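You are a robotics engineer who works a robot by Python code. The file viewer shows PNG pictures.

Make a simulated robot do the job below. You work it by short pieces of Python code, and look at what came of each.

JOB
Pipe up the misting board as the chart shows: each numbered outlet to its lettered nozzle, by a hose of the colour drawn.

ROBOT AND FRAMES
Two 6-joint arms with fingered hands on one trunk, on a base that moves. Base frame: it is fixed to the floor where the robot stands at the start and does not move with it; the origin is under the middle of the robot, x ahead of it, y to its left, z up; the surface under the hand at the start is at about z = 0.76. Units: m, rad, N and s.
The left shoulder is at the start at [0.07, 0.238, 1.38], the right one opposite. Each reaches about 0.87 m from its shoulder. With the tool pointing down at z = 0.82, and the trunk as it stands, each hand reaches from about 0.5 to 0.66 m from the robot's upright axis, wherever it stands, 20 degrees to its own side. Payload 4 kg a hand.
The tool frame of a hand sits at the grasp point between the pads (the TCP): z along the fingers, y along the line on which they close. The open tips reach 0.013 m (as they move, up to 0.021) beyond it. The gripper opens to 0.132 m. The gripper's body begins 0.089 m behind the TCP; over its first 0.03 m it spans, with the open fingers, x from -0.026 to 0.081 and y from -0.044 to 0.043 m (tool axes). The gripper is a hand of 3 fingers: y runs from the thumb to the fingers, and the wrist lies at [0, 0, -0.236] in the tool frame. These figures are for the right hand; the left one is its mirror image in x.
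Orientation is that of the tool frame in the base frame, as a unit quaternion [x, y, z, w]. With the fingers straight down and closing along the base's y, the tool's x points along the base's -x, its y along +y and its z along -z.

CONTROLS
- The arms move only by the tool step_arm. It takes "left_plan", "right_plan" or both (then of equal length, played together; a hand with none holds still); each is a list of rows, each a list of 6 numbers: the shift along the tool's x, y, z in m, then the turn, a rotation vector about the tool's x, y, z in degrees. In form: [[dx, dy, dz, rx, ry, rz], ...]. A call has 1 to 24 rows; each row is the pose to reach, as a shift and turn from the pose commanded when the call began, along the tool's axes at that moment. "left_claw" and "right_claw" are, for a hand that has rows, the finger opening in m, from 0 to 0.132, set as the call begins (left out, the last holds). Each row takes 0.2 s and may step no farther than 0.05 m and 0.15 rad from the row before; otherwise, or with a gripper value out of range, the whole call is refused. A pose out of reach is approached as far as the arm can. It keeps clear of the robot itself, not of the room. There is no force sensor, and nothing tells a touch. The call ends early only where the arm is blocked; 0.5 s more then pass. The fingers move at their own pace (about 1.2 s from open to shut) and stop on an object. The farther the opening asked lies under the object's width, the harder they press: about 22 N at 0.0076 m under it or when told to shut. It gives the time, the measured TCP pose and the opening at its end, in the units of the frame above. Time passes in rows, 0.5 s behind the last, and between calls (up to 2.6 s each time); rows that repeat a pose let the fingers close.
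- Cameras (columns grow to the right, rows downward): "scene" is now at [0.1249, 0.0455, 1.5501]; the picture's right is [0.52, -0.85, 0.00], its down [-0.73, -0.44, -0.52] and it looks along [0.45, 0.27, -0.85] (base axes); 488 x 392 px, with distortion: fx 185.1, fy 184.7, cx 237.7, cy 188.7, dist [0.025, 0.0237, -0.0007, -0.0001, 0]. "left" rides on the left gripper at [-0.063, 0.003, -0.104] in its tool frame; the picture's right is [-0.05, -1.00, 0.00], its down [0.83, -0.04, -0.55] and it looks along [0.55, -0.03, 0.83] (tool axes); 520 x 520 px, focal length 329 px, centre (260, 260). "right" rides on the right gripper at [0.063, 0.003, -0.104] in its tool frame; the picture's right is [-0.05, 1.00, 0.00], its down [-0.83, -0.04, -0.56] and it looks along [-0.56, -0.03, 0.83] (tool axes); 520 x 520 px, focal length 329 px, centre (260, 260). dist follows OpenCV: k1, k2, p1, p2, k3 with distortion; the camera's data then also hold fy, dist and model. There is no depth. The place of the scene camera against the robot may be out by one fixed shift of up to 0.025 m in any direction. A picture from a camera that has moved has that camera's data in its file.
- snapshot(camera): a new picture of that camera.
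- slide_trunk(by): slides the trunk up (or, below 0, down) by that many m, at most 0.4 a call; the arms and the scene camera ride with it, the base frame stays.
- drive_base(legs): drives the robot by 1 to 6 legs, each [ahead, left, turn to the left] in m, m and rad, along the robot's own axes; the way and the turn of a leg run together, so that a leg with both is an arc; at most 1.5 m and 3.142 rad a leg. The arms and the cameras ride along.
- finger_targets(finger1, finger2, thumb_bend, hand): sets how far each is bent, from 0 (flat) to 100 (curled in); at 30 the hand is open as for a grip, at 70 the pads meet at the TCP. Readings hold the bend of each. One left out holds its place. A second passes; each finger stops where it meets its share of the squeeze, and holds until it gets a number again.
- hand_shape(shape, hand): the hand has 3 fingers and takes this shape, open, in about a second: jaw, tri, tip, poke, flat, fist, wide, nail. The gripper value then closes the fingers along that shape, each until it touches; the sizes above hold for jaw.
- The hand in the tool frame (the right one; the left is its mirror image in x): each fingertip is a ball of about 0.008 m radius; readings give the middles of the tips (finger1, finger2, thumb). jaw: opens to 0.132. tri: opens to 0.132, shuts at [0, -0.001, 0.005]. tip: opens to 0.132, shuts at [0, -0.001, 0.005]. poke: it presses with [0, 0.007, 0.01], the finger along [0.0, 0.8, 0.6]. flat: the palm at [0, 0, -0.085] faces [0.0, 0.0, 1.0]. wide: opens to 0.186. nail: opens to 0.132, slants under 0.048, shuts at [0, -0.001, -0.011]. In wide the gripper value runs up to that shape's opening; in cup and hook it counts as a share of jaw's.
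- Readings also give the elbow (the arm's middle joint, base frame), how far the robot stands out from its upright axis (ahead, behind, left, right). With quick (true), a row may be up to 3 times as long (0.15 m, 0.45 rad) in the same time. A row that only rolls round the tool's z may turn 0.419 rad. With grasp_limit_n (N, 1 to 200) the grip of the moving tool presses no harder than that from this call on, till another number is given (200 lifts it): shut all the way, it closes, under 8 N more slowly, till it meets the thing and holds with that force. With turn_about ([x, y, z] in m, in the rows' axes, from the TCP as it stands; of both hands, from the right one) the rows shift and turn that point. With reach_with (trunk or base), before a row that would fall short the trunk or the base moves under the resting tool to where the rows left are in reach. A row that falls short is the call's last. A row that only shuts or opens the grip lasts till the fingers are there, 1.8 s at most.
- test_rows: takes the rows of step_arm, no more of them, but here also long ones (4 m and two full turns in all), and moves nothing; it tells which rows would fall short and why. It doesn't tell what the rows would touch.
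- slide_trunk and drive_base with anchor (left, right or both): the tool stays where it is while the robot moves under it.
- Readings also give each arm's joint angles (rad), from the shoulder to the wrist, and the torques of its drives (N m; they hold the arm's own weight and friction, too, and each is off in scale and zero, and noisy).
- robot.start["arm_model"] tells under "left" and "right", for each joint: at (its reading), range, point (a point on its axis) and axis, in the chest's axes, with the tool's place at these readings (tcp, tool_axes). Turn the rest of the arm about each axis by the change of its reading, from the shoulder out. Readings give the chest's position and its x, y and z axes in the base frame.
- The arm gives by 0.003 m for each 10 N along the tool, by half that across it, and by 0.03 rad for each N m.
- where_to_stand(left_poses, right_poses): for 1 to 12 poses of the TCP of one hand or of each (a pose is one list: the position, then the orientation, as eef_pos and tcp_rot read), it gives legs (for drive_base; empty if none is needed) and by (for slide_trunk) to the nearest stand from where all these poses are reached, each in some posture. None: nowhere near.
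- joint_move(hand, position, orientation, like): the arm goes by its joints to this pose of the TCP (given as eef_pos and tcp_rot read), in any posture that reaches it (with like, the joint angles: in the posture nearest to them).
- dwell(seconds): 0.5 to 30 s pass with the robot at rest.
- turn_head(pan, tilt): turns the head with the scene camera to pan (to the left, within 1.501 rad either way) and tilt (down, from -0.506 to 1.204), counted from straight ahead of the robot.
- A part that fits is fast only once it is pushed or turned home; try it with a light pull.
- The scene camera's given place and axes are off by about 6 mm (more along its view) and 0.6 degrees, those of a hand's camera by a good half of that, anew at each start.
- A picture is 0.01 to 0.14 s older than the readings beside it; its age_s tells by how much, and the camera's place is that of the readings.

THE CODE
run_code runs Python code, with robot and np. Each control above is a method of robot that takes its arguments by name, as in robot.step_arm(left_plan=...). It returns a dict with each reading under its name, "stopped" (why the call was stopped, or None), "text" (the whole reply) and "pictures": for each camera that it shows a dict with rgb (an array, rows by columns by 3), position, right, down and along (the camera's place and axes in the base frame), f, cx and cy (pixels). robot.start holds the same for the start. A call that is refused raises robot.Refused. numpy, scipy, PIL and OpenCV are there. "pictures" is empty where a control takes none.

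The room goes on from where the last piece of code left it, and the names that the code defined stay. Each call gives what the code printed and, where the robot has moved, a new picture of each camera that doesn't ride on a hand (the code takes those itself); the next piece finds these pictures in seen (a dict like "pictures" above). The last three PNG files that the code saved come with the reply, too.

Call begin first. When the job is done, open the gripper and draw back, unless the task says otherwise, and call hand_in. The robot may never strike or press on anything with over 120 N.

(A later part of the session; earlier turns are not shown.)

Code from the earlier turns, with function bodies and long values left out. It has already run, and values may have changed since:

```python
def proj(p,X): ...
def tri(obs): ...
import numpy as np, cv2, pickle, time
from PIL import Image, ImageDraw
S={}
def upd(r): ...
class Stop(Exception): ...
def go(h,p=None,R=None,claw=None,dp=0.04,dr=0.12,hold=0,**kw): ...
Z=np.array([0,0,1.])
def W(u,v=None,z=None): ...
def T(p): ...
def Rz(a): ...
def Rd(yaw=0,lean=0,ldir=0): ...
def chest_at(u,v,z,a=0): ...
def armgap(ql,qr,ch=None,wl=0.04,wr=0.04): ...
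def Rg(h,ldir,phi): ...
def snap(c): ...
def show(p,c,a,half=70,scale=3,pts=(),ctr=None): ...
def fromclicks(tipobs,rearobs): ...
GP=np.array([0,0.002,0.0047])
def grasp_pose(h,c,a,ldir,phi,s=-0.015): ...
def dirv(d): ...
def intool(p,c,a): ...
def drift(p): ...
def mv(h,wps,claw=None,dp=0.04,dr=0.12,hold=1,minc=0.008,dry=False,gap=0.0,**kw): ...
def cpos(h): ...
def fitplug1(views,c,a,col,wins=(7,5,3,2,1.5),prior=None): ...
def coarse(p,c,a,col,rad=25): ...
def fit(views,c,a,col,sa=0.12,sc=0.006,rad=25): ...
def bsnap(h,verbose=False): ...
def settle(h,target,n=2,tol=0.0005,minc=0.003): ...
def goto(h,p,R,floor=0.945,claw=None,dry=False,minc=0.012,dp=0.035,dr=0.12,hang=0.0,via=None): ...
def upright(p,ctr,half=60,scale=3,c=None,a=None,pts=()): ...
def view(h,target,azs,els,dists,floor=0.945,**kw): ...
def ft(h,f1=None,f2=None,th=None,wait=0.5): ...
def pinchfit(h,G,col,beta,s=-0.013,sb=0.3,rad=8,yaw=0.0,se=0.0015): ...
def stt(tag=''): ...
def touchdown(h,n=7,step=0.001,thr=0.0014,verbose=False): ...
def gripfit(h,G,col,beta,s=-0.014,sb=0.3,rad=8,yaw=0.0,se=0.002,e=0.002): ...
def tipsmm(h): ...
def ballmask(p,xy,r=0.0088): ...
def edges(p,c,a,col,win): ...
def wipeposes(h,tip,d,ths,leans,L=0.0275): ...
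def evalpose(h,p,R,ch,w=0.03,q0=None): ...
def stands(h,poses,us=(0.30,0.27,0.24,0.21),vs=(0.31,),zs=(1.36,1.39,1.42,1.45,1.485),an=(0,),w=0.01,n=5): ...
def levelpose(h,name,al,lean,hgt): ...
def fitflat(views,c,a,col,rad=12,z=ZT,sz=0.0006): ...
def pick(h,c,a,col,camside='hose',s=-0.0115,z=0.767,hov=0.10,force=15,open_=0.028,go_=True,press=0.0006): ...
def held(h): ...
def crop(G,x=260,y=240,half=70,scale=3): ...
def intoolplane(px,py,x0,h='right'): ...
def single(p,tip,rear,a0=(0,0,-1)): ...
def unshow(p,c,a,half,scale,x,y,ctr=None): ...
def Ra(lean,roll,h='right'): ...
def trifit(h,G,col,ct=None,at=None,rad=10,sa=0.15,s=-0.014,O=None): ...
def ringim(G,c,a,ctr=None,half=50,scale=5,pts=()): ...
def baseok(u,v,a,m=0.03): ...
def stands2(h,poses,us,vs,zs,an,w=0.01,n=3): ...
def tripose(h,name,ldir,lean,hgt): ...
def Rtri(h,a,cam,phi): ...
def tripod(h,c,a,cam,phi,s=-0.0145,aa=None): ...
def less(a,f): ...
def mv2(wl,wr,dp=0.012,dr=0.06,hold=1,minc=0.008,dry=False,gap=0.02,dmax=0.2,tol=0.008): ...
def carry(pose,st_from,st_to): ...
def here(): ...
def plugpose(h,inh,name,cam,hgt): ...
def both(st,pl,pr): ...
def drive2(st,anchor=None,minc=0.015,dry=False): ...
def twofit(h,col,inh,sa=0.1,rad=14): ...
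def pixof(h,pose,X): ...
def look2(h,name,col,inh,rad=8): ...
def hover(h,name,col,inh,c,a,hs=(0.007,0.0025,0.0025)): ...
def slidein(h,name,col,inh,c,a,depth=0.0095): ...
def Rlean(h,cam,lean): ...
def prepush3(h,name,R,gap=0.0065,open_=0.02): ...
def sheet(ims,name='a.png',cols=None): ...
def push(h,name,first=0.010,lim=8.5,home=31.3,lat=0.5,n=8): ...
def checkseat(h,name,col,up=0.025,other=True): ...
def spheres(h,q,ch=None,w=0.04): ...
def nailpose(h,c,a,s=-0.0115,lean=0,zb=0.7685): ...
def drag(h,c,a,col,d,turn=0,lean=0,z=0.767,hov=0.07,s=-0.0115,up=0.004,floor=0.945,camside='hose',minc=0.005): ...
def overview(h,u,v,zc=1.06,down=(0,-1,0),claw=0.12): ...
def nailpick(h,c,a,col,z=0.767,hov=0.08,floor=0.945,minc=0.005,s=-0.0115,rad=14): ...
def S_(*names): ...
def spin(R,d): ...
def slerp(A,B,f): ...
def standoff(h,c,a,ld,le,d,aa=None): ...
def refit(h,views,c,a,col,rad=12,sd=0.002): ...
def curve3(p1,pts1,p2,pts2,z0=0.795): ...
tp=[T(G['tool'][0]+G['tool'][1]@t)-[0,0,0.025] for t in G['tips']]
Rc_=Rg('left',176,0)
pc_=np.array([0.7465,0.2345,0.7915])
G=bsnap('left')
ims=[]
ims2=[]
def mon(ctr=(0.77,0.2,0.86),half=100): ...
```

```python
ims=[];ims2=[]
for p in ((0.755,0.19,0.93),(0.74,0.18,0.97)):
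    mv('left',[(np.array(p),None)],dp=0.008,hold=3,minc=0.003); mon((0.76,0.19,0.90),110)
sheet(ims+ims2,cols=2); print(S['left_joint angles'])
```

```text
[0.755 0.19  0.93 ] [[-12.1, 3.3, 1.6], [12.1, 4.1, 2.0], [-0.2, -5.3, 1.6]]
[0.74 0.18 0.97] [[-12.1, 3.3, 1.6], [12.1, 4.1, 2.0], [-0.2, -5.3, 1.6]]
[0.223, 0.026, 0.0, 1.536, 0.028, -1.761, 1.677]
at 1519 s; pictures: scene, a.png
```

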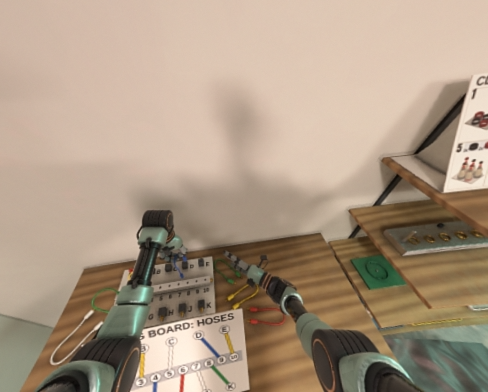

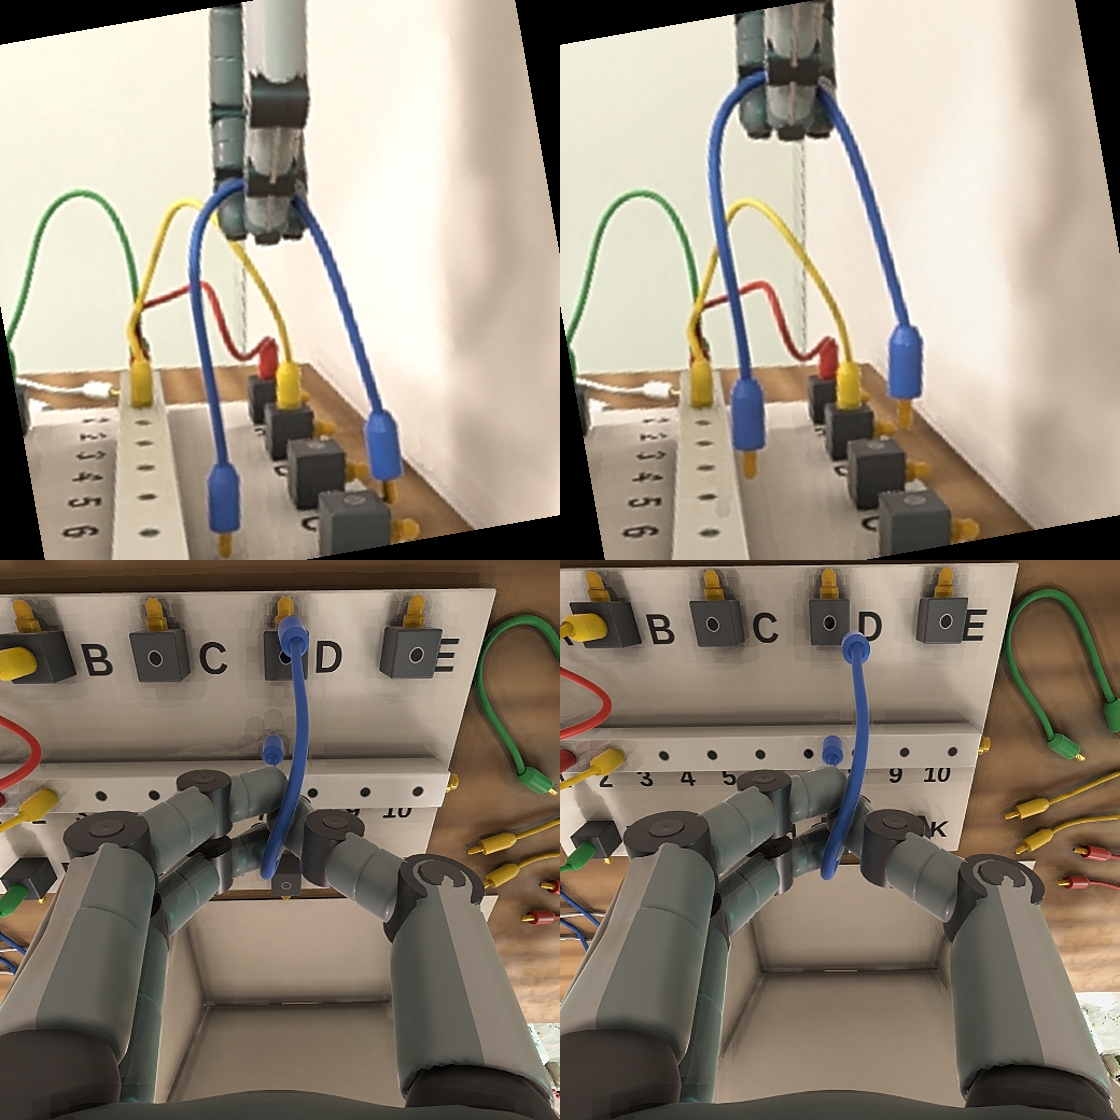

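```python
G=snap('left'); O=snap('right')
cA,aA,info=fit([O,G],np.array([0.722,0.185,0.84]),-Z,'blue',rad=14); cB,aB,info2=fit([O,G],np.array([0.785,0.17,0.86]),-Z,'blue',rad=14); print(cA,aA,info['score'],cB,aB,info2['score'],T(G['tool'][0]))
offc=np.array([-0.02,0.015,-0.135]); res=[]
for st in [here(),(0.16,0.02,1.485,-10),(0.14,0.1,1.485,0),(0.14,0.2,1.485,0)]:
  ch=chest_at(*st[:3],np.radians(st[3]))
  for le_l in (50,58,66):
   for ldl in (-90,-105):
    Rl=Rz(ldl+90)@Rd(0,le_l,-90)
    for du in (0.48,0.52,0.56):
      for dv in (-0.07,-0.04,-0.01):
       for z in (1.08,1.14):
        pl=np.array([st[0],st[1],0])+Rz(st[3])@np.array([du,dv,z]); a_=evalpose('left',pl,Rl,ch,0.01)
        if a_ is None or a_[1]<0.115 or a_[2]<0.02: continue
        cc=pl+offc
        for ld in (60,):
          for le in (34,40):
            g,Rr=grasp_pose('right',cc,-Z,ld+st[3],le,-0.014); b_=evalpose('right',g,Rr,ch,0.03)
            if b_ is None or b_[1]<0.115 or b_[2]<0.02: continue
            res.append((np.round(st,2).tolist(),le_l,ldl,pl.round(3).tolist(),ld,le,round(float(a_[1]),2),round(float(b_[1]),2),round(float(min(a_[2],b_[2])),3),round(float(armgap(a_[0],b_[0],ch,0.01,0.03)),3)))
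res.sort(key=lambda r:-r[-1]); print(len(res))
for r in [r for r in res if r[5]==34][:10]+[r for r in res if r[5]==40][:10]: print(r)
sheet([show(O,cA,aA,40,5),show(O,cB,aB,40,5)])
```

```text
[0.7214 0.1846 0.8333] [ 0.0054  0.0055 -1.    ] 60.5 [0.784  0.169  0.8564] [-0.0159 -0.0761 -0.997 ] 60.4 [0.7404 0.1832 0.969 ]
0
at 1519 s; pictures: a.png
```

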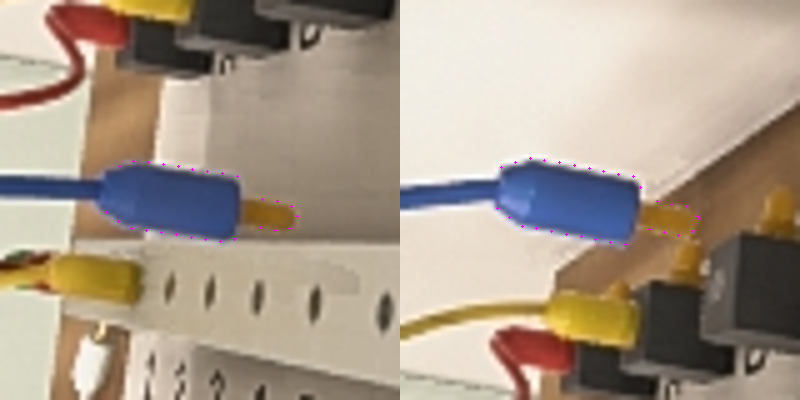

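```python
st=(0.14,0.1,1.485,0); ch=chest_at(*st[:3],0)
def okpose(h,p,R,ch,w=0.02,m=0.11):
    r=evalpose(h,p,R,ch,w); return r is not None and r[1]>=m and r[2]>0.015
dvs=np.arange(-0.14,0.06,0.01)
for z in (1.05,1.12,1.19):
  for du in (0.46,0.52,0.58):
    s=f'z {z} du {du}: L min '
    for le in (50,58,66,74):
        ok=[d for d in dvs if okpose('left',np.array([0.14+du,0.1+d,z]),Rd(0,le,-90),ch)]; s+=f' {le}:'+(f'{min(ok):.2f}..{max(ok):.2f}' if ok else '-')
    s+=' | R max '
    for ld,le in ((60,34),(68,34),(68,42),(112,34)):
        ok=[d for d in dvs if okpose('right',*grasp_pose('right',np.array([0.12+du,0.1+d,z-0.135]),-Z,ld,le,-0.014),ch)]; s+=f' {ld}/{le}:'+(f'{max(ok):.2f}' if ok else '-')
    print(s)
```

```text
z 1.05 du 0.46: L min  50:0.01..0.05 58:-0.01..0.05 66:-0.03..0.05 74:-0.05..0.05 | R max  60/34:-0.14 68/34:-0.13 68/42:- 112/34:-0.05
z 1.05 du 0.52: L min  50:0.00..0.05 58:-0.02..0.05 66:-0.04..0.05 74:-0.06..0.05 | R max  60/34:-0.07 68/34:-0.06 68/42:- 112/34:-0.04
z 1.05 du 0.58: L min  50:-0.02..0.05 58:-0.04..0.05 66:-0.06..0.05 74:-0.07..0.05 | R max  60/34:-0.06 68/34:-0.05 68/42:- 112/34:-
z 1.12 du 0.46: L min  50:0.02..0.05 58:0.00..0.05 66:-0.02..0.05 74:-0.04..0.05 | R max  60/34:- 68/34:- 68/42:- 112/34:-
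z 1.12 du 0.52: L min  50:0.01..0.05 58:-0.01..0.05 66:-0.03..0.05 74:-0.05..0.05 | R max  60/34:-0.08 68/34:-0.07 68/42:-0.04 112/34:-0.05
z 1.12 du 0.58: L min  50:-0.01..0.05 58:-0.03..0.05 66:-0.05..0.05 74:-0.06..0.05 | R max  60/34:-0.07 68/34:-0.06 68/42:-0.03 112/34:-0.03
z 1.19 du 0.46: L min  50:- 58:0.00..0.05 66:-0.01..0.05 74:-0.03..0.05 | R max  60/34:-0.10 68/34:-0.09 68/42:-0.06 112/34:-
z 1.19 du 0.52: L min  50:- 58:-0.01..0.05 66:-0.03..0.05 74:-0.04..0.05 | R max  60/34:-0.09 68/34:-0.08 68/42:-0.05 112/34:-
z 1.19 du 0.58: L min  50:0.00..0.05 58:-0.02..0.05 66:-0.04..0.05 74:-0.05..0.05 | R max  60/34:-0.08 68/34:-0.07 68/42:-0.04 112/34:-0.12
at 1519 s; pictures: none, as the robot has not moved
```

```python
def B2T(du,dv,z,st=None):
    st=here() if st is None else st; return np.array([st[0],st[1],0])+Rz(st[3])@np.array([du,dv,z])
hd=here()[3]
mv('right',[(cpos('right')+[-0.03,-0.10,0.08],None)],dp=0.025,hold=0)
wps=[(np.array([0.735,0.14,1.02]),Rz(hd)@Rd(0,20,-90)),(B2T(0.51,0.06,1.07),Rz(hd)@Rd(0,45,-90))]
mv('left',wps,dp=0.012,dr=0.05,hold=2); ims=[Image.fromarray(snap('left')['rgb'])]
mv('left',[(B2T(0.52,0.0,1.11),Rz(hd)@Rd(0,66,-90))],dp=0.012,dr=0.05,hold=2); ims+=[Image.fromarray(snap('left')['rgb']),Image.fromarray(snap('right')['rgb'])]; sheet(ims); print(tipsmm('left'),cpos('left'))
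```

```text
[[-12.1, 3.3, 1.6], [12.1, 4.1, 2.0], [-0.2, -5.3, 1.6]] [ 0.7324 -0.0679  1.11  ]
at 1529 s; pictures: scene, a.png
```

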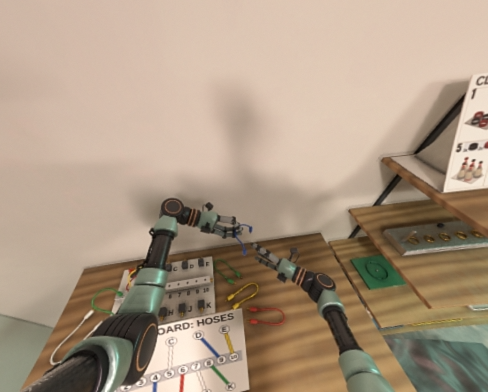

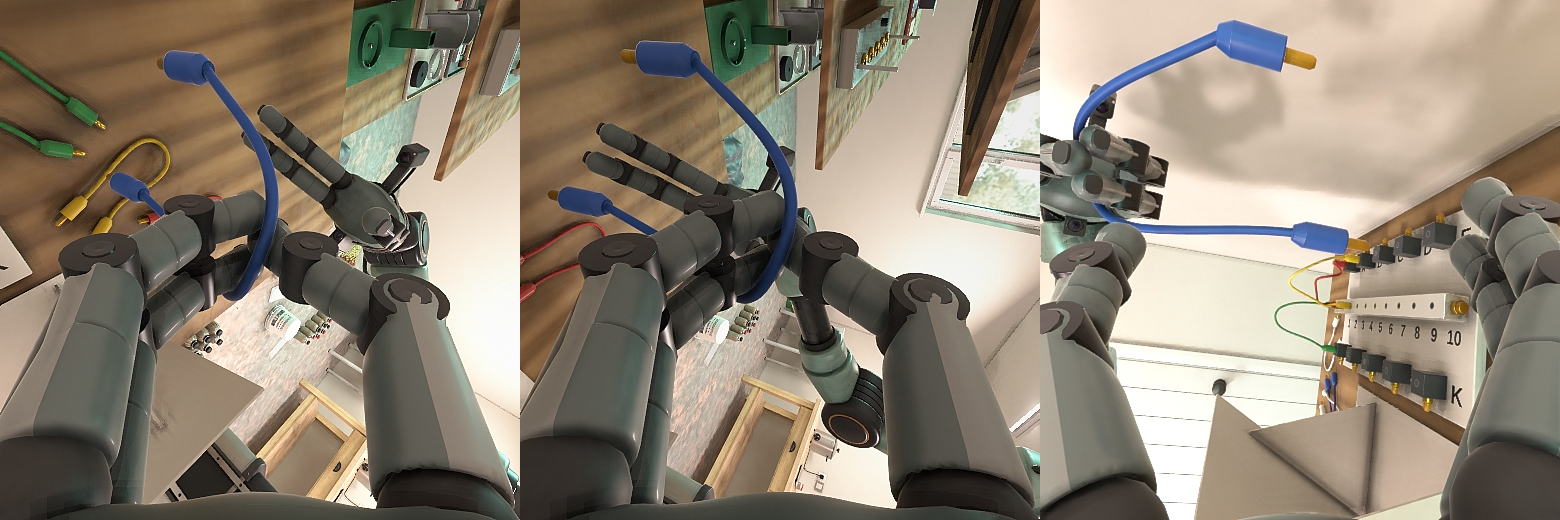

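```python
G=snap('left'); O=snap('right')
def loc2(obs_tip,obs_rear,col):
    c,a=fromclicks(obs_tip,obs_rear); return fit([o[0] for o in obs_tip],c,a,col,rad=0)
cA,aA,i1=loc2([(G,548-520,196),(O,1369-1040,247)],[(G,611-520,206),(O,1293-1040,233)],'blue')
cB,aB,i2=loc2([(G,620-520,56),(O,1316-1040,62)],[(G,698-520,61),(O,1217-1040,39)],'blue')
p0=cpos('left'); hd=here()[3]; oA=Rz(-hd)@(cA-p0); oB=Rz(-hd)@(cB-p0); print(oA,aA,i1['score'],oB,aB,i2['score'])
print(drive2((0.135,0.14,1.485,0),dry=True), cpos('right'))
```

```text
[-0.0175 -0.0202 -0.138 ] [ 0.      0.0155 -0.9999] 115.9 [ 0.0543 -0.0467 -0.0899] [ 0.0142  0.0175 -0.9997] 153.8
order turn fails  -0.002
order move fails  -0.002
drive None None
None [ 0.6955 -0.1314  1.0031]
at 1529 s; pictures: none, as the robot has not moved
```

```python
goto('right',B2T(0.52,-0.19,1.05),Rz(hd)@Rg('right',68,36),claw=0.03)
print(drive2((0.135,0.14,1.485,0),dry=True))
drive2((0.135,0.14,1.485,0)); print(cpos('left'),cpos('right'))
ch=chest_at(*here()[:3],np.radians(here()[3])); Rl=Rd(0,66,-90)
for du in (0.56,0.58):
  for dv in (-0.04,-0.05):
    pl=B2T(du,dv,1.13); cc=pl+oA
    for ld,le in ((68,30),(68,34)): print(du,dv,ld,le,end=' '); both(here(),(pl,Rl),grasp_pose('right',cc,-Z,ld,le,-0.014))
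```

```text
drive turn (np.float64(0.048), ('left', 'wall'))
turn
at [ 0.134  0.144  1.484 -0.286]
[0.6586 0.1384 1.1092] [ 0.6553 -0.0501  1.0505]
0.56 -0.04 68 30 (np.float64(0.1337890835296456), np.float64(0.1442110991855256), 1.4835, np.float64(-0.2864788975654119)) True L ([0.49, -0.13, 0.0, 1.2, 1.03, -1.57, 1.7], 0.12, 0.101, 'wall') R ([0.28, -0.17, 0.0, 1.46, 0.31, -1.53, -2.71], 0.08, 0.091, 'chart') gap 0.04 d 0.123
0.56 -0.04 68 34 (np.float64(0.1337890835296456), np.float64(0.1442110991855256), 1.4835, np.float64(-0.2864788975654119)) True L ([0.49, -0.13, 0.0, 1.2, 1.03, -1.57, 1.7], 0.12, 0.101, 'wall') R ([0.26, -0.14, 0.0, 1.47, 0.41, -1.49, -2.73], 0.12, 0.09, 'chart') gap 0.047 d 0.124
0.56 -0.05 68 30 (np.float64(0.1337890835296456), np.float64(0.1442110991855256), 1.4835, np.float64(-0.2864788975654119)) True L ([0.49, -0.15, 0.0, 1.2, 1.01, -1.56, 1.7], 0.1, 0.101, 'wall') R ([0.28, -0.15, 0.0, 1.47, 0.34, -1.54, -2.71], 0.11, 0.091, 'chart') gap 0.04 d 0.123
0.56 -0.05 68 34 (np.float64(0.1337890835296456), np.float64(0.1442110991855256), 1.4835, np.float64(-0.2864788975654119)) True L ([0.49, -0.15, 0.0, 1.2, 1.01, -1.56, 1.7], 0.1, 0.101, 'wall') R ([0.26, -0.11, 0.0, 1.47, 0.43, -1.5, -2.73], 0.14, 0.09, 'chart') gap 0.047 d 0.124
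0.58 -0.04 68 30 (np.float64(0.1337890835296456), np.float64(0.1442110991855256), 1.4835, np.float64(-0.2864788975654119)) True L ([0.56, -0.12, 0.0, 1.08, 1.05, -1.55, 1.67], 0.13, 0.081, 'wall') R ([0.35, -0.16, 0.0, 1.37, 0.32, -1.5, -2.71], 0.09, 0.111, 'chart') gap 0.04 d 0.123
0.58 -0.04 68 34 (np.float64(0.1337890835296456), np.float64(0.1442110991855256), 1.4835, np.float64(-0.2864788975654119)) True L ([0.56, -0.12, 0.0, 1.08, 1.05, -1.55, 1.67], 0.13, 0.081, 'wall') R ([0.33, -0.13, 0.0, 1.38, 0.42, -1.47, -2.73], 0.13, 0.109, 'chart') gap 0.047 d 0.124
0.58 -0.05 68 30 (np.float64(0.1337890835296456), np.float64(0.1442110991855256), 1.4835, np.float64(-0.2864788975654119)) True L ([0.56, -0.14, 0.0, 1.07, 1.03, -1.53, 1.67], 0.11, 0.081, 'wall') R ([0.35, -0.14, 0.0, 1.38, 0.35, -1.51, -2.71], 0.12, 0.111, 'chart') gap 0.04 d 0.123
0.58 -0.05 68 34 (np.float64(0.1337890835296456), np.float64(0.1442110991855256), 1.4835, np.float64(-0.2864788975654119)) True L ([0.56, -0.14, 0.0, 1.07, 1.03, -1.53, 1.67], 0.11, 0.081, 'wall') R ([0.32, -0.1, 0.0, 1.38, 0.44, -1.47, -2.73], 0.15, 0.109, 'chart') gap 0.047 d 0.124
at 1544 s; pictures: scene
```

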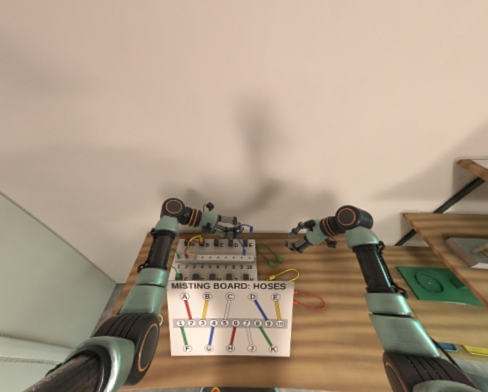

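```python
pl=B2T(0.58,-0.047,1.13); mv('left',[(pl,Rl)],dp=0.01,dr=0.04,hold=1); c=pl+oA; a=-Z; LD,LE=66,33
def approach(h,c,a,col,posef,ds=(0.06,0.035,0.014),rad=35,wait=0.6,back=None):
    """posef(c,a)->(p,R); back: unit vector from the grasp toward the stand-off"""
    views=[]; ims=[]
    for i,d in enumerate(ds):
        g,R=posef(c,a); e=drift(views[-1]) if views else 0
        mv(h,[(g+d*back-e,R)],dp=0.015 if i==0 else 0.008,dr=0.06,hold=2); upd(robot.dwell(seconds=max(0.5,wait))); O=snap(h); views.append(O)
        if i==0: c,a,info=fit([O],c,a,col,rad=rad)
        else: c,a,info=refit(h,views,c,a,col,rad=20 if i==1 else 12)
        ct,at=intool(O,c-0.014*a,a); print('d',d,c.round(4),a.round(2),info['score'],'in tool',((ct-GP)*1000).round(1),at.round(2)); ims.append(show(O,c,a,65,3))
        if info['score']<25: sheet(ims+[Image.fromarray(O['rgb'])]); raise Stop('bad fit')
    return c,a,views,ims
posef=lambda c,a:grasp_pose('right',c,-Z,LD,LE,-0.014); back=-dirv(LD)+[0,0,0.25]
c,a,views,ims=approach('right',c,a,'blue',posef,back=back)
G=snap('left'); c2,a2,info=fit([views[-1],G],c,a,'blue',rad=8); print('two cams',c2,a2,info['score'])
sheet(ims+[Image.fromarray(views[-1]['rgb']).resize((390,390))])
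```

```text
d 0.06 [0.6931 0.081  0.9906] [-0.05 -0.11 -0.99] 56.8 in tool [-46.2   5.1  49.9] [ 0.64 -0.    0.76]
d 0.035 [0.6932 0.0794 0.9911] [-0.03 -0.1  -0.99] 66.6 in tool [-25.    0.5  25.8] [ 0.63 -0.    0.77]
d 0.014 [0.6931 0.0797 0.9913] [-0.03 -0.08 -1.  ] 70.4 in tool [-11.3  -0.3  12.6] [0.61 0.   0.79]
two cams [0.6931 0.0787 0.9919] [-0.0048 -0.0332 -0.9994] 114.4
at 1553 s; pictures: scene, a.png
```

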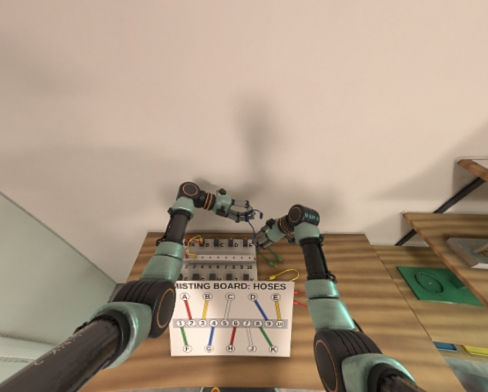

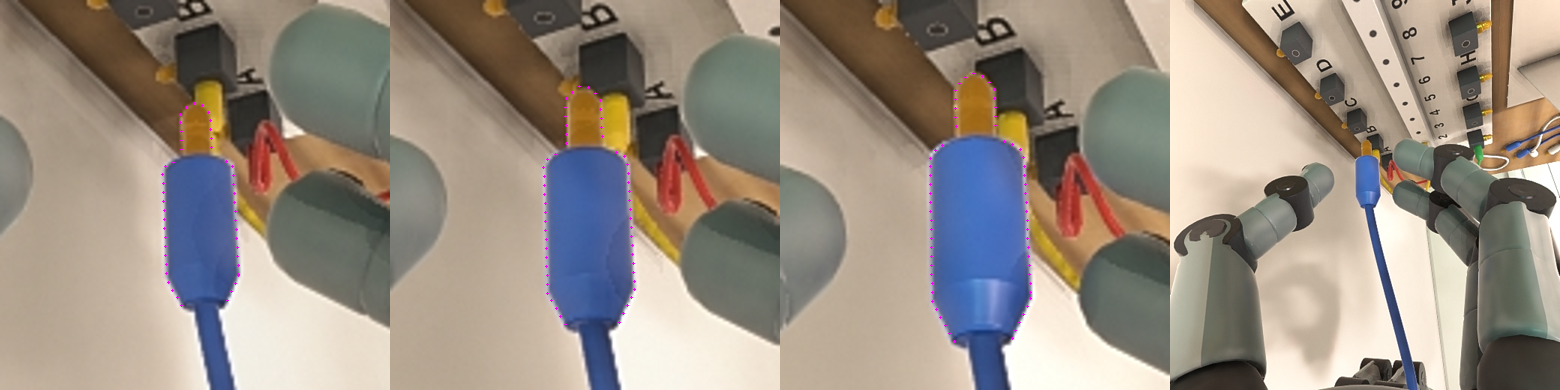

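```python
def close3(h,c,a,col,posef,views,tol=0.0012):
    ims=[]
    for k in range(2):
        g,R=posef(c,a); mv(h,[(g-drift(views[-1]),R)],dp=0.006,hold=2); O=snap(h); views=views+[O]; c,a,info=refit(h,views[-3:],c,a,col,rad=8,sd=0.001)
        ct,at=intool(O,c-0.014*a,a); print('at',((ct-GP)*1000).round(1),at.round(2),info['score'])
        if np.linalg.norm(ct-GP)<tol*1.6: break
    ims.append(show(O,c,a,65,3))
    if info['score']<25 or np.linalg.norm(ct-GP)>0.003: sheet(ims); raise Stop('off')
    for w in (0.02,0.011,0.0055):
        go(h,claw=w,hold=2,grasp_limit_n=20); print(w,tipsmm(h)); ims.append(crop(snap(h),260,215,65,3))
    return ims
ims=close3('right',(c+c2)/2,a2,'blue',posef,views)
G=snap('right'); cR,aR,info=trifit('right',G,'blue',at=[0.25,-0.05,1]); print(info); inhR=intool(G,cR,aR)
sheet(ims+[show(G,cR,aR,65,3),Image.fromarray(snap('left')['rgb']).resize((390,390))],cols=3)
```

```text
right err 0.0000 margin 0.10 clear 0.098 chart armgap 0.041 q [ 0.29 -0.15  0.    1.43  0.37 -1.47 -2.69]
Traceback (most recent call last):
  File "code304", line 12, in <module>
    ims=close3('right',(c+c2)/2,a2,'blue',posef,views)
  File "code304", line 4, in close3
    g,R=posef(c,a); mv(h,[(g-drift(views[-1]),R)],dp=0.006,hold=2); O=snap(h); views=views+[O]; c,a,info=refit(h,views[-3:],c,a,col,rad=8,sd=0.001)
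                    ~~^^^^^^^^^^^^^^^^^^^^^^^^^^^^^^^^^^^^^^^^^^^^
Stop: plan refused
at 1553 s; pictures: none, as the robot has not moved
```

```python
LD,LE=68,35
ims=close3('right',(c+c2)/2,a2,'blue',posef,views)
G=snap('right'); cR,aR,info=trifit('right',G,'blue',at=[0.25,-0.05,1]); print(info); inhR=intool(G,cR,aR)
sheet(ims+[show(G,cR,aR,65,3),Image.fromarray(snap('left')['rgb']).resize((390,390))],cols=3)
```

```text
at [ 0.1  0.6 -1.9] [ 0.61 -0.    0.79] 85.9
at [ 0.5  0.6 -0.5] [0.59 0.   0.81] 87.7
0.02 [[11.3, 18.6, 5.1], [-11.4, 17.5, 5.7], [0.1, -18.6, 4.0]]
0.011 [[11.9, 9.6, 4.3], [-12.9, 12.2, 5.4], [-0.3, -12.1, 3.3]]
0.0055 [[12.4, 8.9, 4.4], [-11.6, 11.2, 3.6], [0.1, -10.2, 1.6]]
{'n': [38], 'med': 0.35, 'score': 27.2, 's': -0.0143, 'ct': array([ 3.7,  2.5, 18.4]), 'at': array([ 0.262, -0.069,  0.963])}
at 1559 s; pictures: scene, a.png
```

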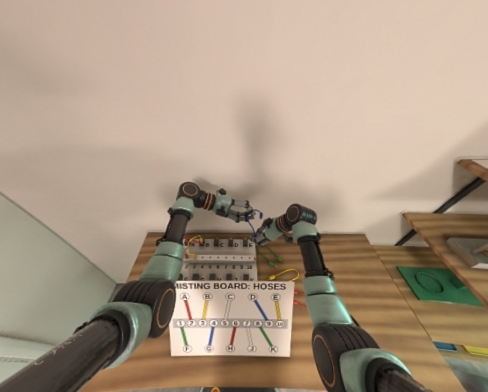

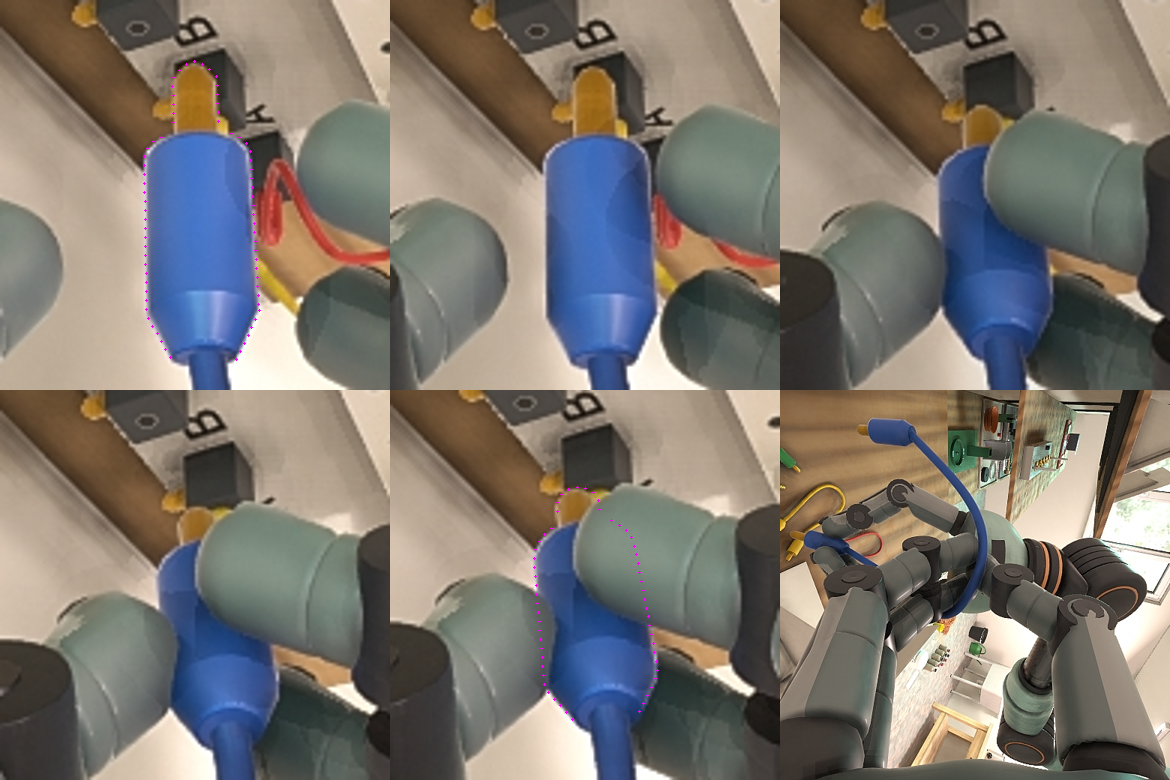

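```python
import linecache
ks=sorted([k for k in linecache.cache if k.startswith('code')],key=lambda k:int(k[4:])); print(ks[:3],ks[-3:])
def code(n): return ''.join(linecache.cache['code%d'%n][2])
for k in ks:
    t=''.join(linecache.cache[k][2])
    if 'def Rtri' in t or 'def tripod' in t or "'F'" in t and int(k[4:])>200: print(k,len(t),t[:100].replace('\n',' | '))
```

```text
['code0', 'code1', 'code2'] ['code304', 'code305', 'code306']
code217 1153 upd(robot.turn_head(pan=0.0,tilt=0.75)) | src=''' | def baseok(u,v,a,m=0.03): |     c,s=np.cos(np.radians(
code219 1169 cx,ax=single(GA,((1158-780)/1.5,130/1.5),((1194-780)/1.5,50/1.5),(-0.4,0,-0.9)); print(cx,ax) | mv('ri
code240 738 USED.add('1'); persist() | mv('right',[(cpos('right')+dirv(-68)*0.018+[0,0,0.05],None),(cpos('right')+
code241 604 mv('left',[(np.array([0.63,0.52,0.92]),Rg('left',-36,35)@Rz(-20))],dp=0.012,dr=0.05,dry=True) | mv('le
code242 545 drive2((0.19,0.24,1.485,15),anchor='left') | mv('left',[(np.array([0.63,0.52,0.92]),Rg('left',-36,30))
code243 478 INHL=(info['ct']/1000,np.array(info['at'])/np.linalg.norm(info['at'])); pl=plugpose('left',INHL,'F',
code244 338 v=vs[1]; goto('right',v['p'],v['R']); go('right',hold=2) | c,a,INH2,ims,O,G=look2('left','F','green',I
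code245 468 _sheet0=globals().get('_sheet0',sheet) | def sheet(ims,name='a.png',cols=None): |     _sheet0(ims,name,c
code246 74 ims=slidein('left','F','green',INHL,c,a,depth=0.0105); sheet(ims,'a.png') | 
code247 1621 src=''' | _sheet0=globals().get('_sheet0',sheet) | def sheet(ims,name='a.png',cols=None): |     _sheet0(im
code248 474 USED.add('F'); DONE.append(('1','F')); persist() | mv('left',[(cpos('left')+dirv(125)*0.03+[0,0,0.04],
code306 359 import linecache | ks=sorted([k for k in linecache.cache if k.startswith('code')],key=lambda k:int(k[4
at 1559 s; pictures: none, as the robot has not moved
```

```python
print(cpos('left'),cpos('right'))
wl=[(np.array([0.712,0.165,1.115]),Rd(0,66,-90)),(np.array([0.70,0.195,1.06]),Rd(0,60,-90))]
wr=[(np.array([0.695,0.075,1.06]),Rg('right',68,42)),(np.array([0.69,0.085,1.14]),Rg('right',70,50))]
print(mv2(wl,wr,dry=True)); mv2(wl,wr,dp=0.008,dr=0.04,hold=3)
G=snap('right'); cR,aR,info=trifit('right',G,'blue',*inhR); print(info,tipsmm('right'))
P=snap('scene'); m=proj(P,W(0.70,0.14,1.08))[0].astype(int)
sheet([Image.fromarray(G['rgb']),Image.fromarray(snap('left')['rgb']),crop(P,m[0],m[1],43,6)])
```

```text
[0.7135 0.0943 1.13  ] [0.692  0.0747 1.0102]
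left err 0.0000 margin 0.15 clear 0.082 wall q [ 0.5   0.05  0.    1.05  1.09 -1.58  1.54]
right err 0.0000 margin 0.13 clear 0.106 chart q [ 0.3  -0.05  0.    1.7   0.75 -1.61 -2.6 ]
gap 0.056 max dist 0.136 rows 14
True
{'n': [0], 'med': 0.0, 'score': 1.0, 's': -0.0143, 'ct': array([ 3.7,  0.6, 18.3]), 'at': array([ 0.262, -0.069,  0.963])} [[11.1, 10.6, 4.9], [-11.2, 9.8, 5.0], [0.0, -11.4, 4.3]]
at 1566 s; pictures: scene, a.png
```

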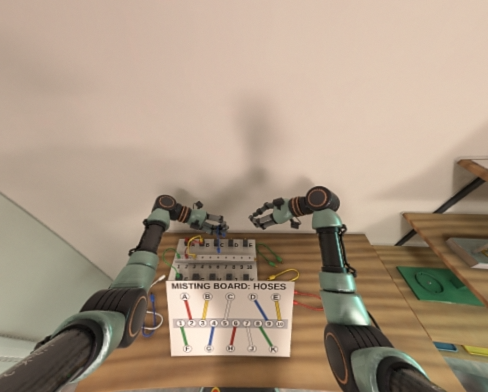

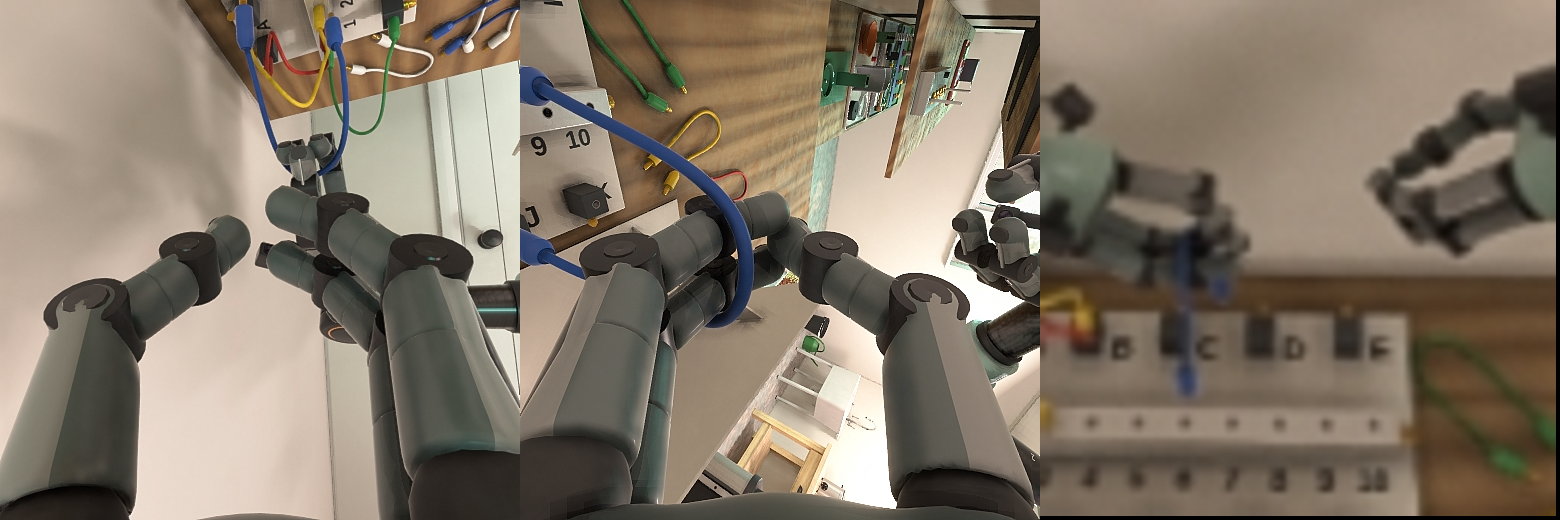

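```python
go('right',claw=0.03,hold=0); mv('right',[(np.array([0.685,0.02,1.03]),Rg('right',75,45))],dp=0.02,hold=0)
wp=[(np.array([0.70,0.26,1.04]),Rd(0,30,-90)),(np.array([0.70,0.30,1.02]),Rd(0,8,-90))]
print(mv('left',wp,dry=True)); mv('left',wp,dp=0.012,dr=0.06,hold=3)
sheet([Image.fromarray(snap('right')['rgb']),Image.fromarray(snap('left')['rgb'])])
```

```text
left err 0.0000 margin 0.16 clear 0.095 wall armgap 0.150 q [ 0.5  -0.09  0.    1.28  0.06 -1.77  1.63]
True
at 1574 s; pictures: scene, a.png
```

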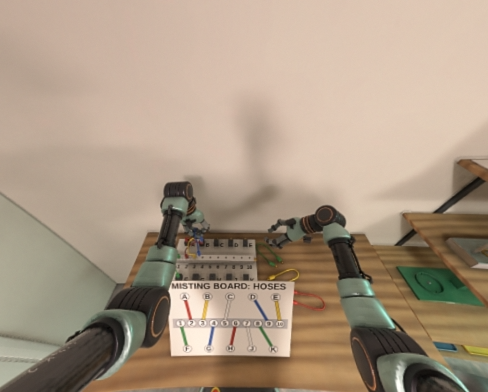

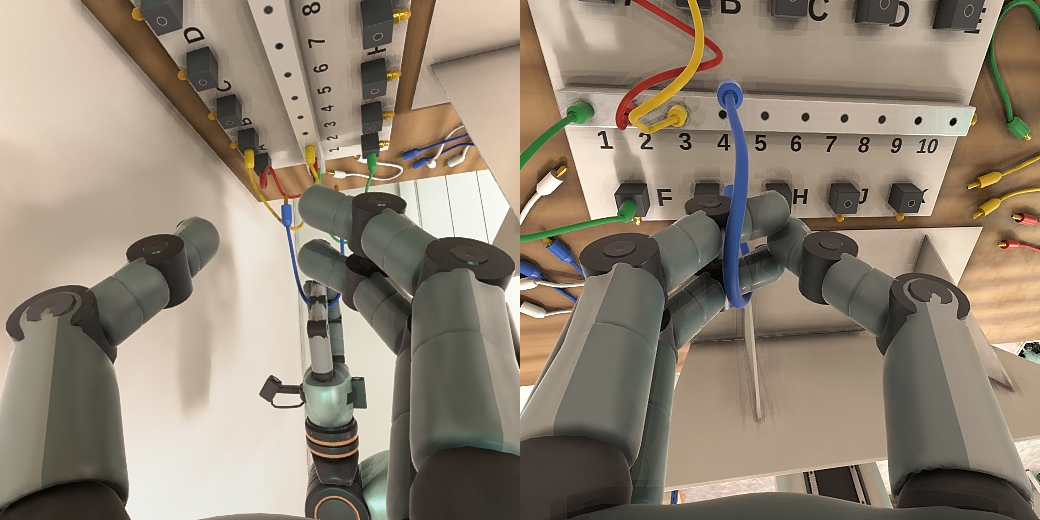

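```python
pl=B2T(0.58,-0.052,1.13); Rl=Rd(0,68,-90)
mv('right',[(np.array([0.685,-0.01,1.01]),Rg('right',75,40))],dp=0.02,hold=0)
mv('left',[(np.array([0.705,0.24,1.06]),Rd(0,32,-90)),(np.array([0.712,0.15,1.11]),Rd(0,58,-90)),(pl,Rl)],dp=0.012,dr=0.06,hold=3); upd(robot.dwell(seconds=0.8))
O=snap('right'); G=snap('left'); c,a,info=fit([O,G],pl+oA,-Z,'blue',rad=45); print(c,c-pl,a,info['score'])
sheet([show(O,c,a,130,2),Image.fromarray(G['rgb']),show(G,c,a,130,2)])
```

```text
right err 0.0000 margin 0.10 clear 0.095 chart armgap 0.224 q [ 0.31  0.13  0.    1.36  0.8  -1.5  -2.9 ]
Traceback (most recent call last):
  File "code311", line 2, in <module>
    mv('right',[(np.array([0.685,-0.01,1.01]),Rg('right',75,40))],dp=0.02,hold=0)
    ~~^^^^^^^^^^^^^^^^^^^^^^^^^^^^^^^^^^^^^^^^^^^^^^^^^^^^^^^^^^^^^^^^^^^^^^^^^^^
Stop: plan refused
at 1574 s; pictures: none, as the robot has not moved
```

```python
mv('right',[(np.array([0.68,-0.005,1.015]),Rg('right',66,38))],dp=0.02,hold=0)
mv('left',[(np.array([0.705,0.24,1.06]),Rd(0,32,-90)),(np.array([0.712,0.15,1.11]),Rd(0,58,-90)),(pl,Rl)],dp=0.012,dr=0.06,hold=3); upd(robot.dwell(seconds=0.8))
O=snap('right'); G=snap('left'); c,a,info=fit([O,G],pl+oA,-Z,'blue',rad=45); print(c,c-pl,a,info['score'])
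sheet([show(O,c,a,130,2),Image.fromarray(G['rgb']),show(G,c,a,130,2)])
```

```text
[0.723  0.0542 1.015 ] [ 0.0093 -0.0351 -0.115 ] [ 0.0376  0.1223 -0.9918] 54.8
at 1582 s; pictures: scene, a.png
```

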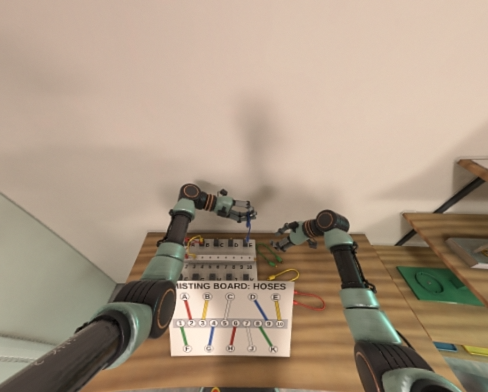

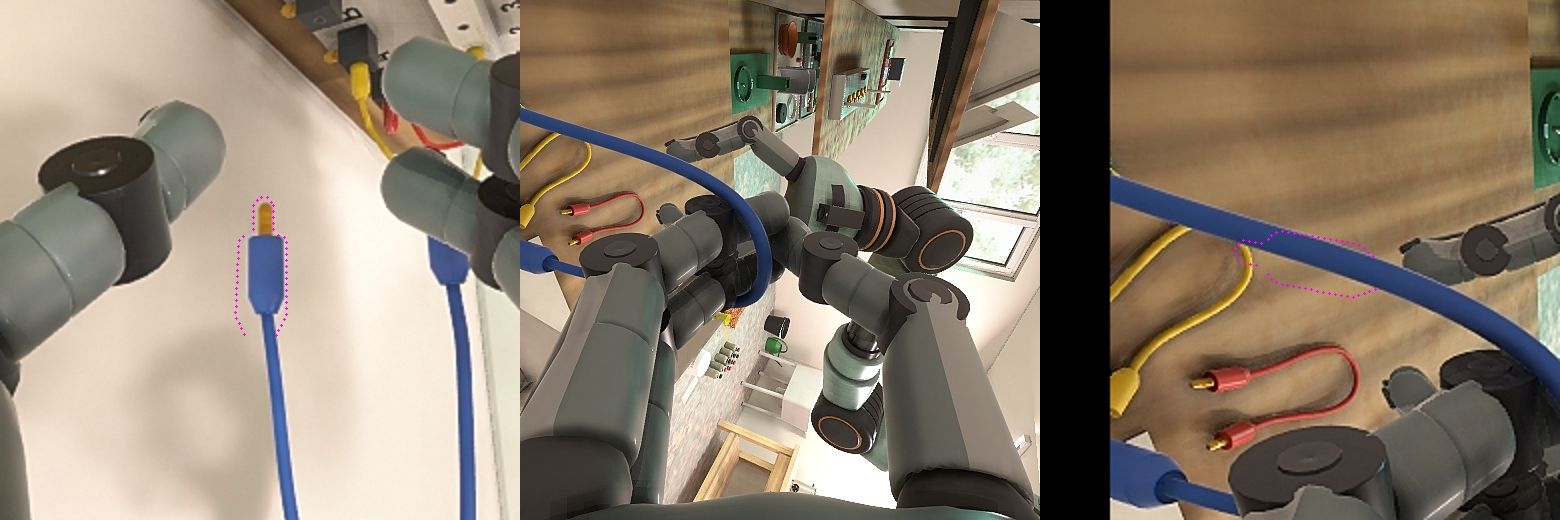

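```python
m=proj(O,W(c-0.006*a))[0]; x0,y0=int(m[0])-130,int(m[1])-130
f=lambda x,y:(x0+x/2,y0+y/2)
cB,aB=single(O,f(265,202),f(266,315)); cB,aB,i=fit([O],cB,aB,'blue',rad=5); print('B',cB-pl,aB,i['score'])
X,r=tri([(O,*f(452,285)),(G,558-520,265)]); print('A rear',T(X)-pl,r); cA=T(X)-[0,0,0.028]
ch=chest_at(*here()[:3],np.radians(here()[3]))
for nm,cc0 in (('A',cA),('B',cB)):
  for du,dv,z,lel,yw in ((0.58,-0.052,1.13,68,0),(0.60,-0.065,1.11,74,0),(0.59,-0.075,1.10,80,0),(0.59,-0.065,1.10,78,20),(0.58,-0.075,1.10,78,-20)):
    p2=B2T(du,dv,z); R2=Rz(yw)@Rd(0,lel,-90); a_=evalpose('left',p2,R2,ch,0.01); cc=p2+Rz(yw)@(cc0-pl); s=f'{nm} {du} {dv} {z} {lel} {yw} L {None if a_ is None else (round(a_[1],2),round(a_[2],3))}'
    for ld,le in ((68,35),(70,40),(110,35)):
        b_=evalpose('right',*grasp_pose('right',cc,-Z,ld,le,-0.014),ch,0.03); s+=f' | {ld}/{le} '+('-' if b_ is None or a_ is None else f'{b_[1]:.2f} {b_[2]:.3f} g{armgap(a_[0],b_[0],ch,0.01,0.03):.3f}')
    print(s)
```

```text
B [ 0.0366  0.0154 -0.1297] [-0.0132 -0.0344 -0.9993] 55.4
A rear [-0.0328  0.0177 -0.1054] [array([-0.3, -0.1]), array([0.2, 0.4])]
A 0.58 -0.052 1.13 68 0 L (np.float64(0.12), np.float64(0.081)) | 68/35 0.06 0.091 g0.018 | 70/40 0.11 0.090 g0.027 | 110/35 0.10 0.107 g-0.001
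A 0.6 -0.065 1.11 74 0 L (np.float64(0.13), np.float64(0.061)) | 68/35 0.11 0.109 g0.017 | 70/40 0.15 0.107 g0.025 | 110/35 0.15 0.087 g-0.002
A 0.59 -0.075 1.1 80 0 L (np.float64(0.12), np.float64(0.071)) | 68/35 0.13 0.099 g0.016 | 70/40 0.16 0.099 g0.024 | 110/35 0.17 0.097 g-0.004
A 0.59 -0.065 1.1 78 20 L (np.float64(0.07), np.float64(0.092)) | 68/35 0.14 0.095 g0.026 | 70/40 0.16 0.095 g0.034 | 110/35 0.17 0.101 g0.007
A 0.58 -0.075 1.1 78 -20 L None | 68/35 - | 70/40 - | 110/35 -
B 0.58 -0.052 1.13 68 0 L (np.float64(0.12), np.float64(0.081)) | 68/35 0.10 0.080 g0.001 | 70/40 0.14 0.080 g0.011 | 110/35 -
B 0.6 -0.065 1.11 74 0 L (np.float64(0.13), np.float64(0.061)) | 68/35 0.14 0.061 g-0.000 | 70/40 0.11 0.060 g0.009 | 110/35 -
B 0.59 -0.075 1.1 80 0 L (np.float64(0.12), np.float64(0.071)) | 68/35 0.16 0.071 g-0.002 | 70/40 0.09 0.070 g0.008 | 110/35 -
B 0.59 -0.065 1.1 78 20 L (np.float64(0.07), np.float64(0.092)) | 68/35 0.12 0.078 g-0.017 | 70/40 0.12 0.078 g-0.007 | 110/35 -
B 0.58 -0.075 1.1 78 -20 L None | 68/35 - | 70/40 - | 110/35 -
at 1582 s; pictures: none, as the robot has not moved
```

```python
p2=B2T(0.595,-0.064,1.105); R2=Rz(10)@Rd(0,76,-90); print(mv('left',[(p2,R2)],dry=True)); mv('left',[(p2,R2)],dp=0.008,dr=0.04,hold=2)
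c=p2+Rz(10)@(cA-pl); pl=p2; a=-Z; LD,LE=69,38; back=-dirv(LD)+[0,0,0.1]
c,a,views,ims=approach('right',c,a,'blue',posef,back=back,ds=(0.05,0.03,0.014),rad=30)
G=snap('left'); both(here(),(pl,R2),posef(c,a))
sheet(ims+[Image.fromarray(views[-1]['rgb']).resize((390,390))])
```

```text
left err 0.0000 margin 0.11 clear 0.083 wall armgap 0.089 q [ 0.47 -0.14  0.    1.03  1.21 -1.31  1.56]
True
d 0.05 [0.6946 0.0886 0.9685] [-0.07 -0.19 -0.98] 58.9 in tool [-36.3   0.   39.5] [ 0.77 -0.01  0.64]
d 0.03 [0.6932 0.0834 0.9698] [-0.11 -0.31 -0.94] 72.2 in tool [-21.3   1.3  20.1] [ 0.84 -0.01  0.53]
d 0.014 [0.6913 0.0838 0.9708] [-0.1  -0.28 -0.96] 66.4 in tool [-13.3  -0.4  13. ] [ 0.82 -0.    0.57]
(np.float64(0.13398199688014759), np.float64(0.14415833139991638), 1.4828, np.float64(-0.2864788975654119)) True L ([0.49, -0.15, 0.0, 0.99, 1.21, -1.3, 1.55], 0.11, 0.086, 'wall') R ([0.3, -0.1, 0.0, 1.32, 0.53, -1.38, -2.8], 0.16, 0.103, 'chart') gap 0.032 d 0.122
at 1589 s; pictures: scene, a.png
```

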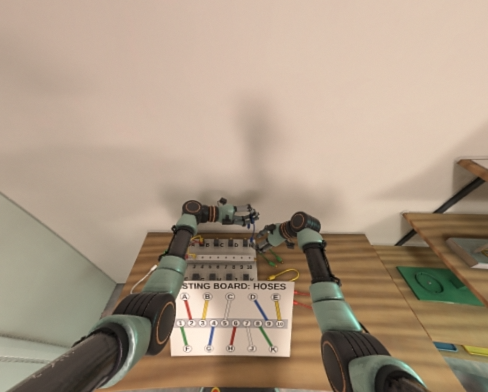

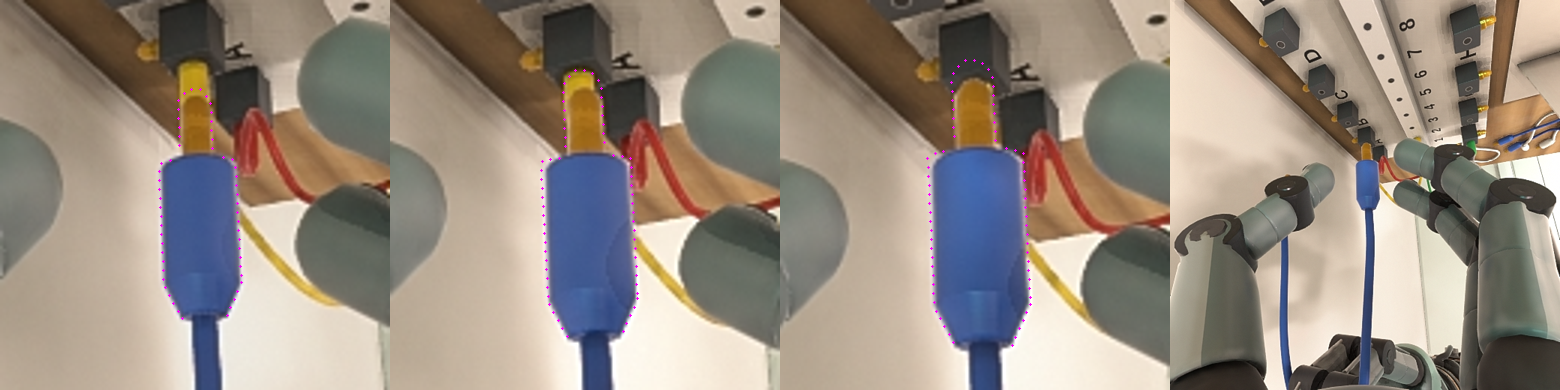

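```python
def plumbfit(views,c,col,rad=8,a0=-Z,sa=0.012):
    c=np.array(c,float); a0=np.array(a0,float)
    if rad: c,_=coarse(views[-1],c,a0,col,rad)
    c0=c.copy(); return fitplug1(views,c,a0.copy(),col,(5,4,3,2,2),lambda cc,aa:np.r_[[*((aa-a0)/sa)]*6,(cc-c0)/0.01])
c5,a5,i5=plumbfit(views,c,'blue'); c6,a6,i6=plumbfit(views[-1:],c5,'blue'); print(c5,i5['score'],c6,i6['score'])
sheet([show(v,c5,a5,65,3) for v in views]+[show(views[-1],c6,a6,65,3)])
```

```text
[0.6937 0.087  0.97  ] 218.3 [0.6929 0.0881 0.97  ] 65.2
at 1589 s; pictures: a.png
```

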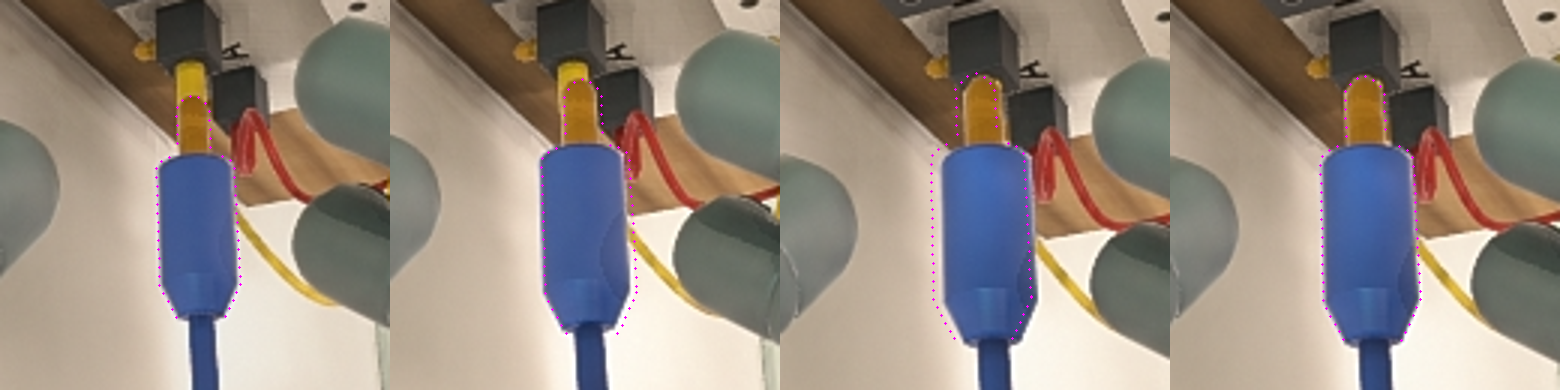

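```python
PLUMB=True
def refit(h,views,c,a,col,rad=12,sd=0.002):
    """newest view, with the depth along its ray drawn from all views"""
    if PLUMB: c,a,info=plumbfit(views,c,col,rad); sa=0.012
    else: c,a,info=fit(views,c,a,col,rad=rad); sa=0.08
    p=views[-1]; d=c-T(p['position']); d/=np.linalg.norm(d); c0=c.copy(); a0=a.copy()
    c,a,info=fitplug1([p],c,a,col,(4,3,2,2),lambda cc,aa:np.r_[[*((aa-a0)/sa*0.7)]*(6 if PLUMB else 1),[(cc-c0)@d/sd]*4]); return c,a,info
LE=37
ims=close3('right',c6,a6,'blue',posef,views)
G=snap('right'); cR,aR,info=trifit('right',G,'blue',at=[0.25,-0.05,1]); print(info); inhR=intool(G,cR,aR)
sheet(ims+[show(G,cR,aR,65,3),Image.fromarray(snap('left')['rgb']).resize((390,390))],cols=3)
```

```text
at [-0.1  0.6 -1.4] [0.61 0.   0.79] 92.6
0.02 [[11.6, 16.8, 5.2], [-12.0, 16.4, 5.0], [-0.3, -19.0, 4.1]]
0.011 [[11.8, 11.3, 3.9], [-12.2, 13.8, 5.1], [0.1, -11.9, 3.4]]
0.0055 [[12.1, 10.2, 4.1], [-12.8, 12.2, 5.4], [-0.3, -10.1, 3.9]]
{'n': [48], 'med': 0.23, 'score': 35.7, 's': -0.0133, 'ct': array([ 5.1,  3.2, 16.8]), 'at': array([ 0.389, -0.027,  0.921])}
at 1596 s; pictures: scene, a.png
```

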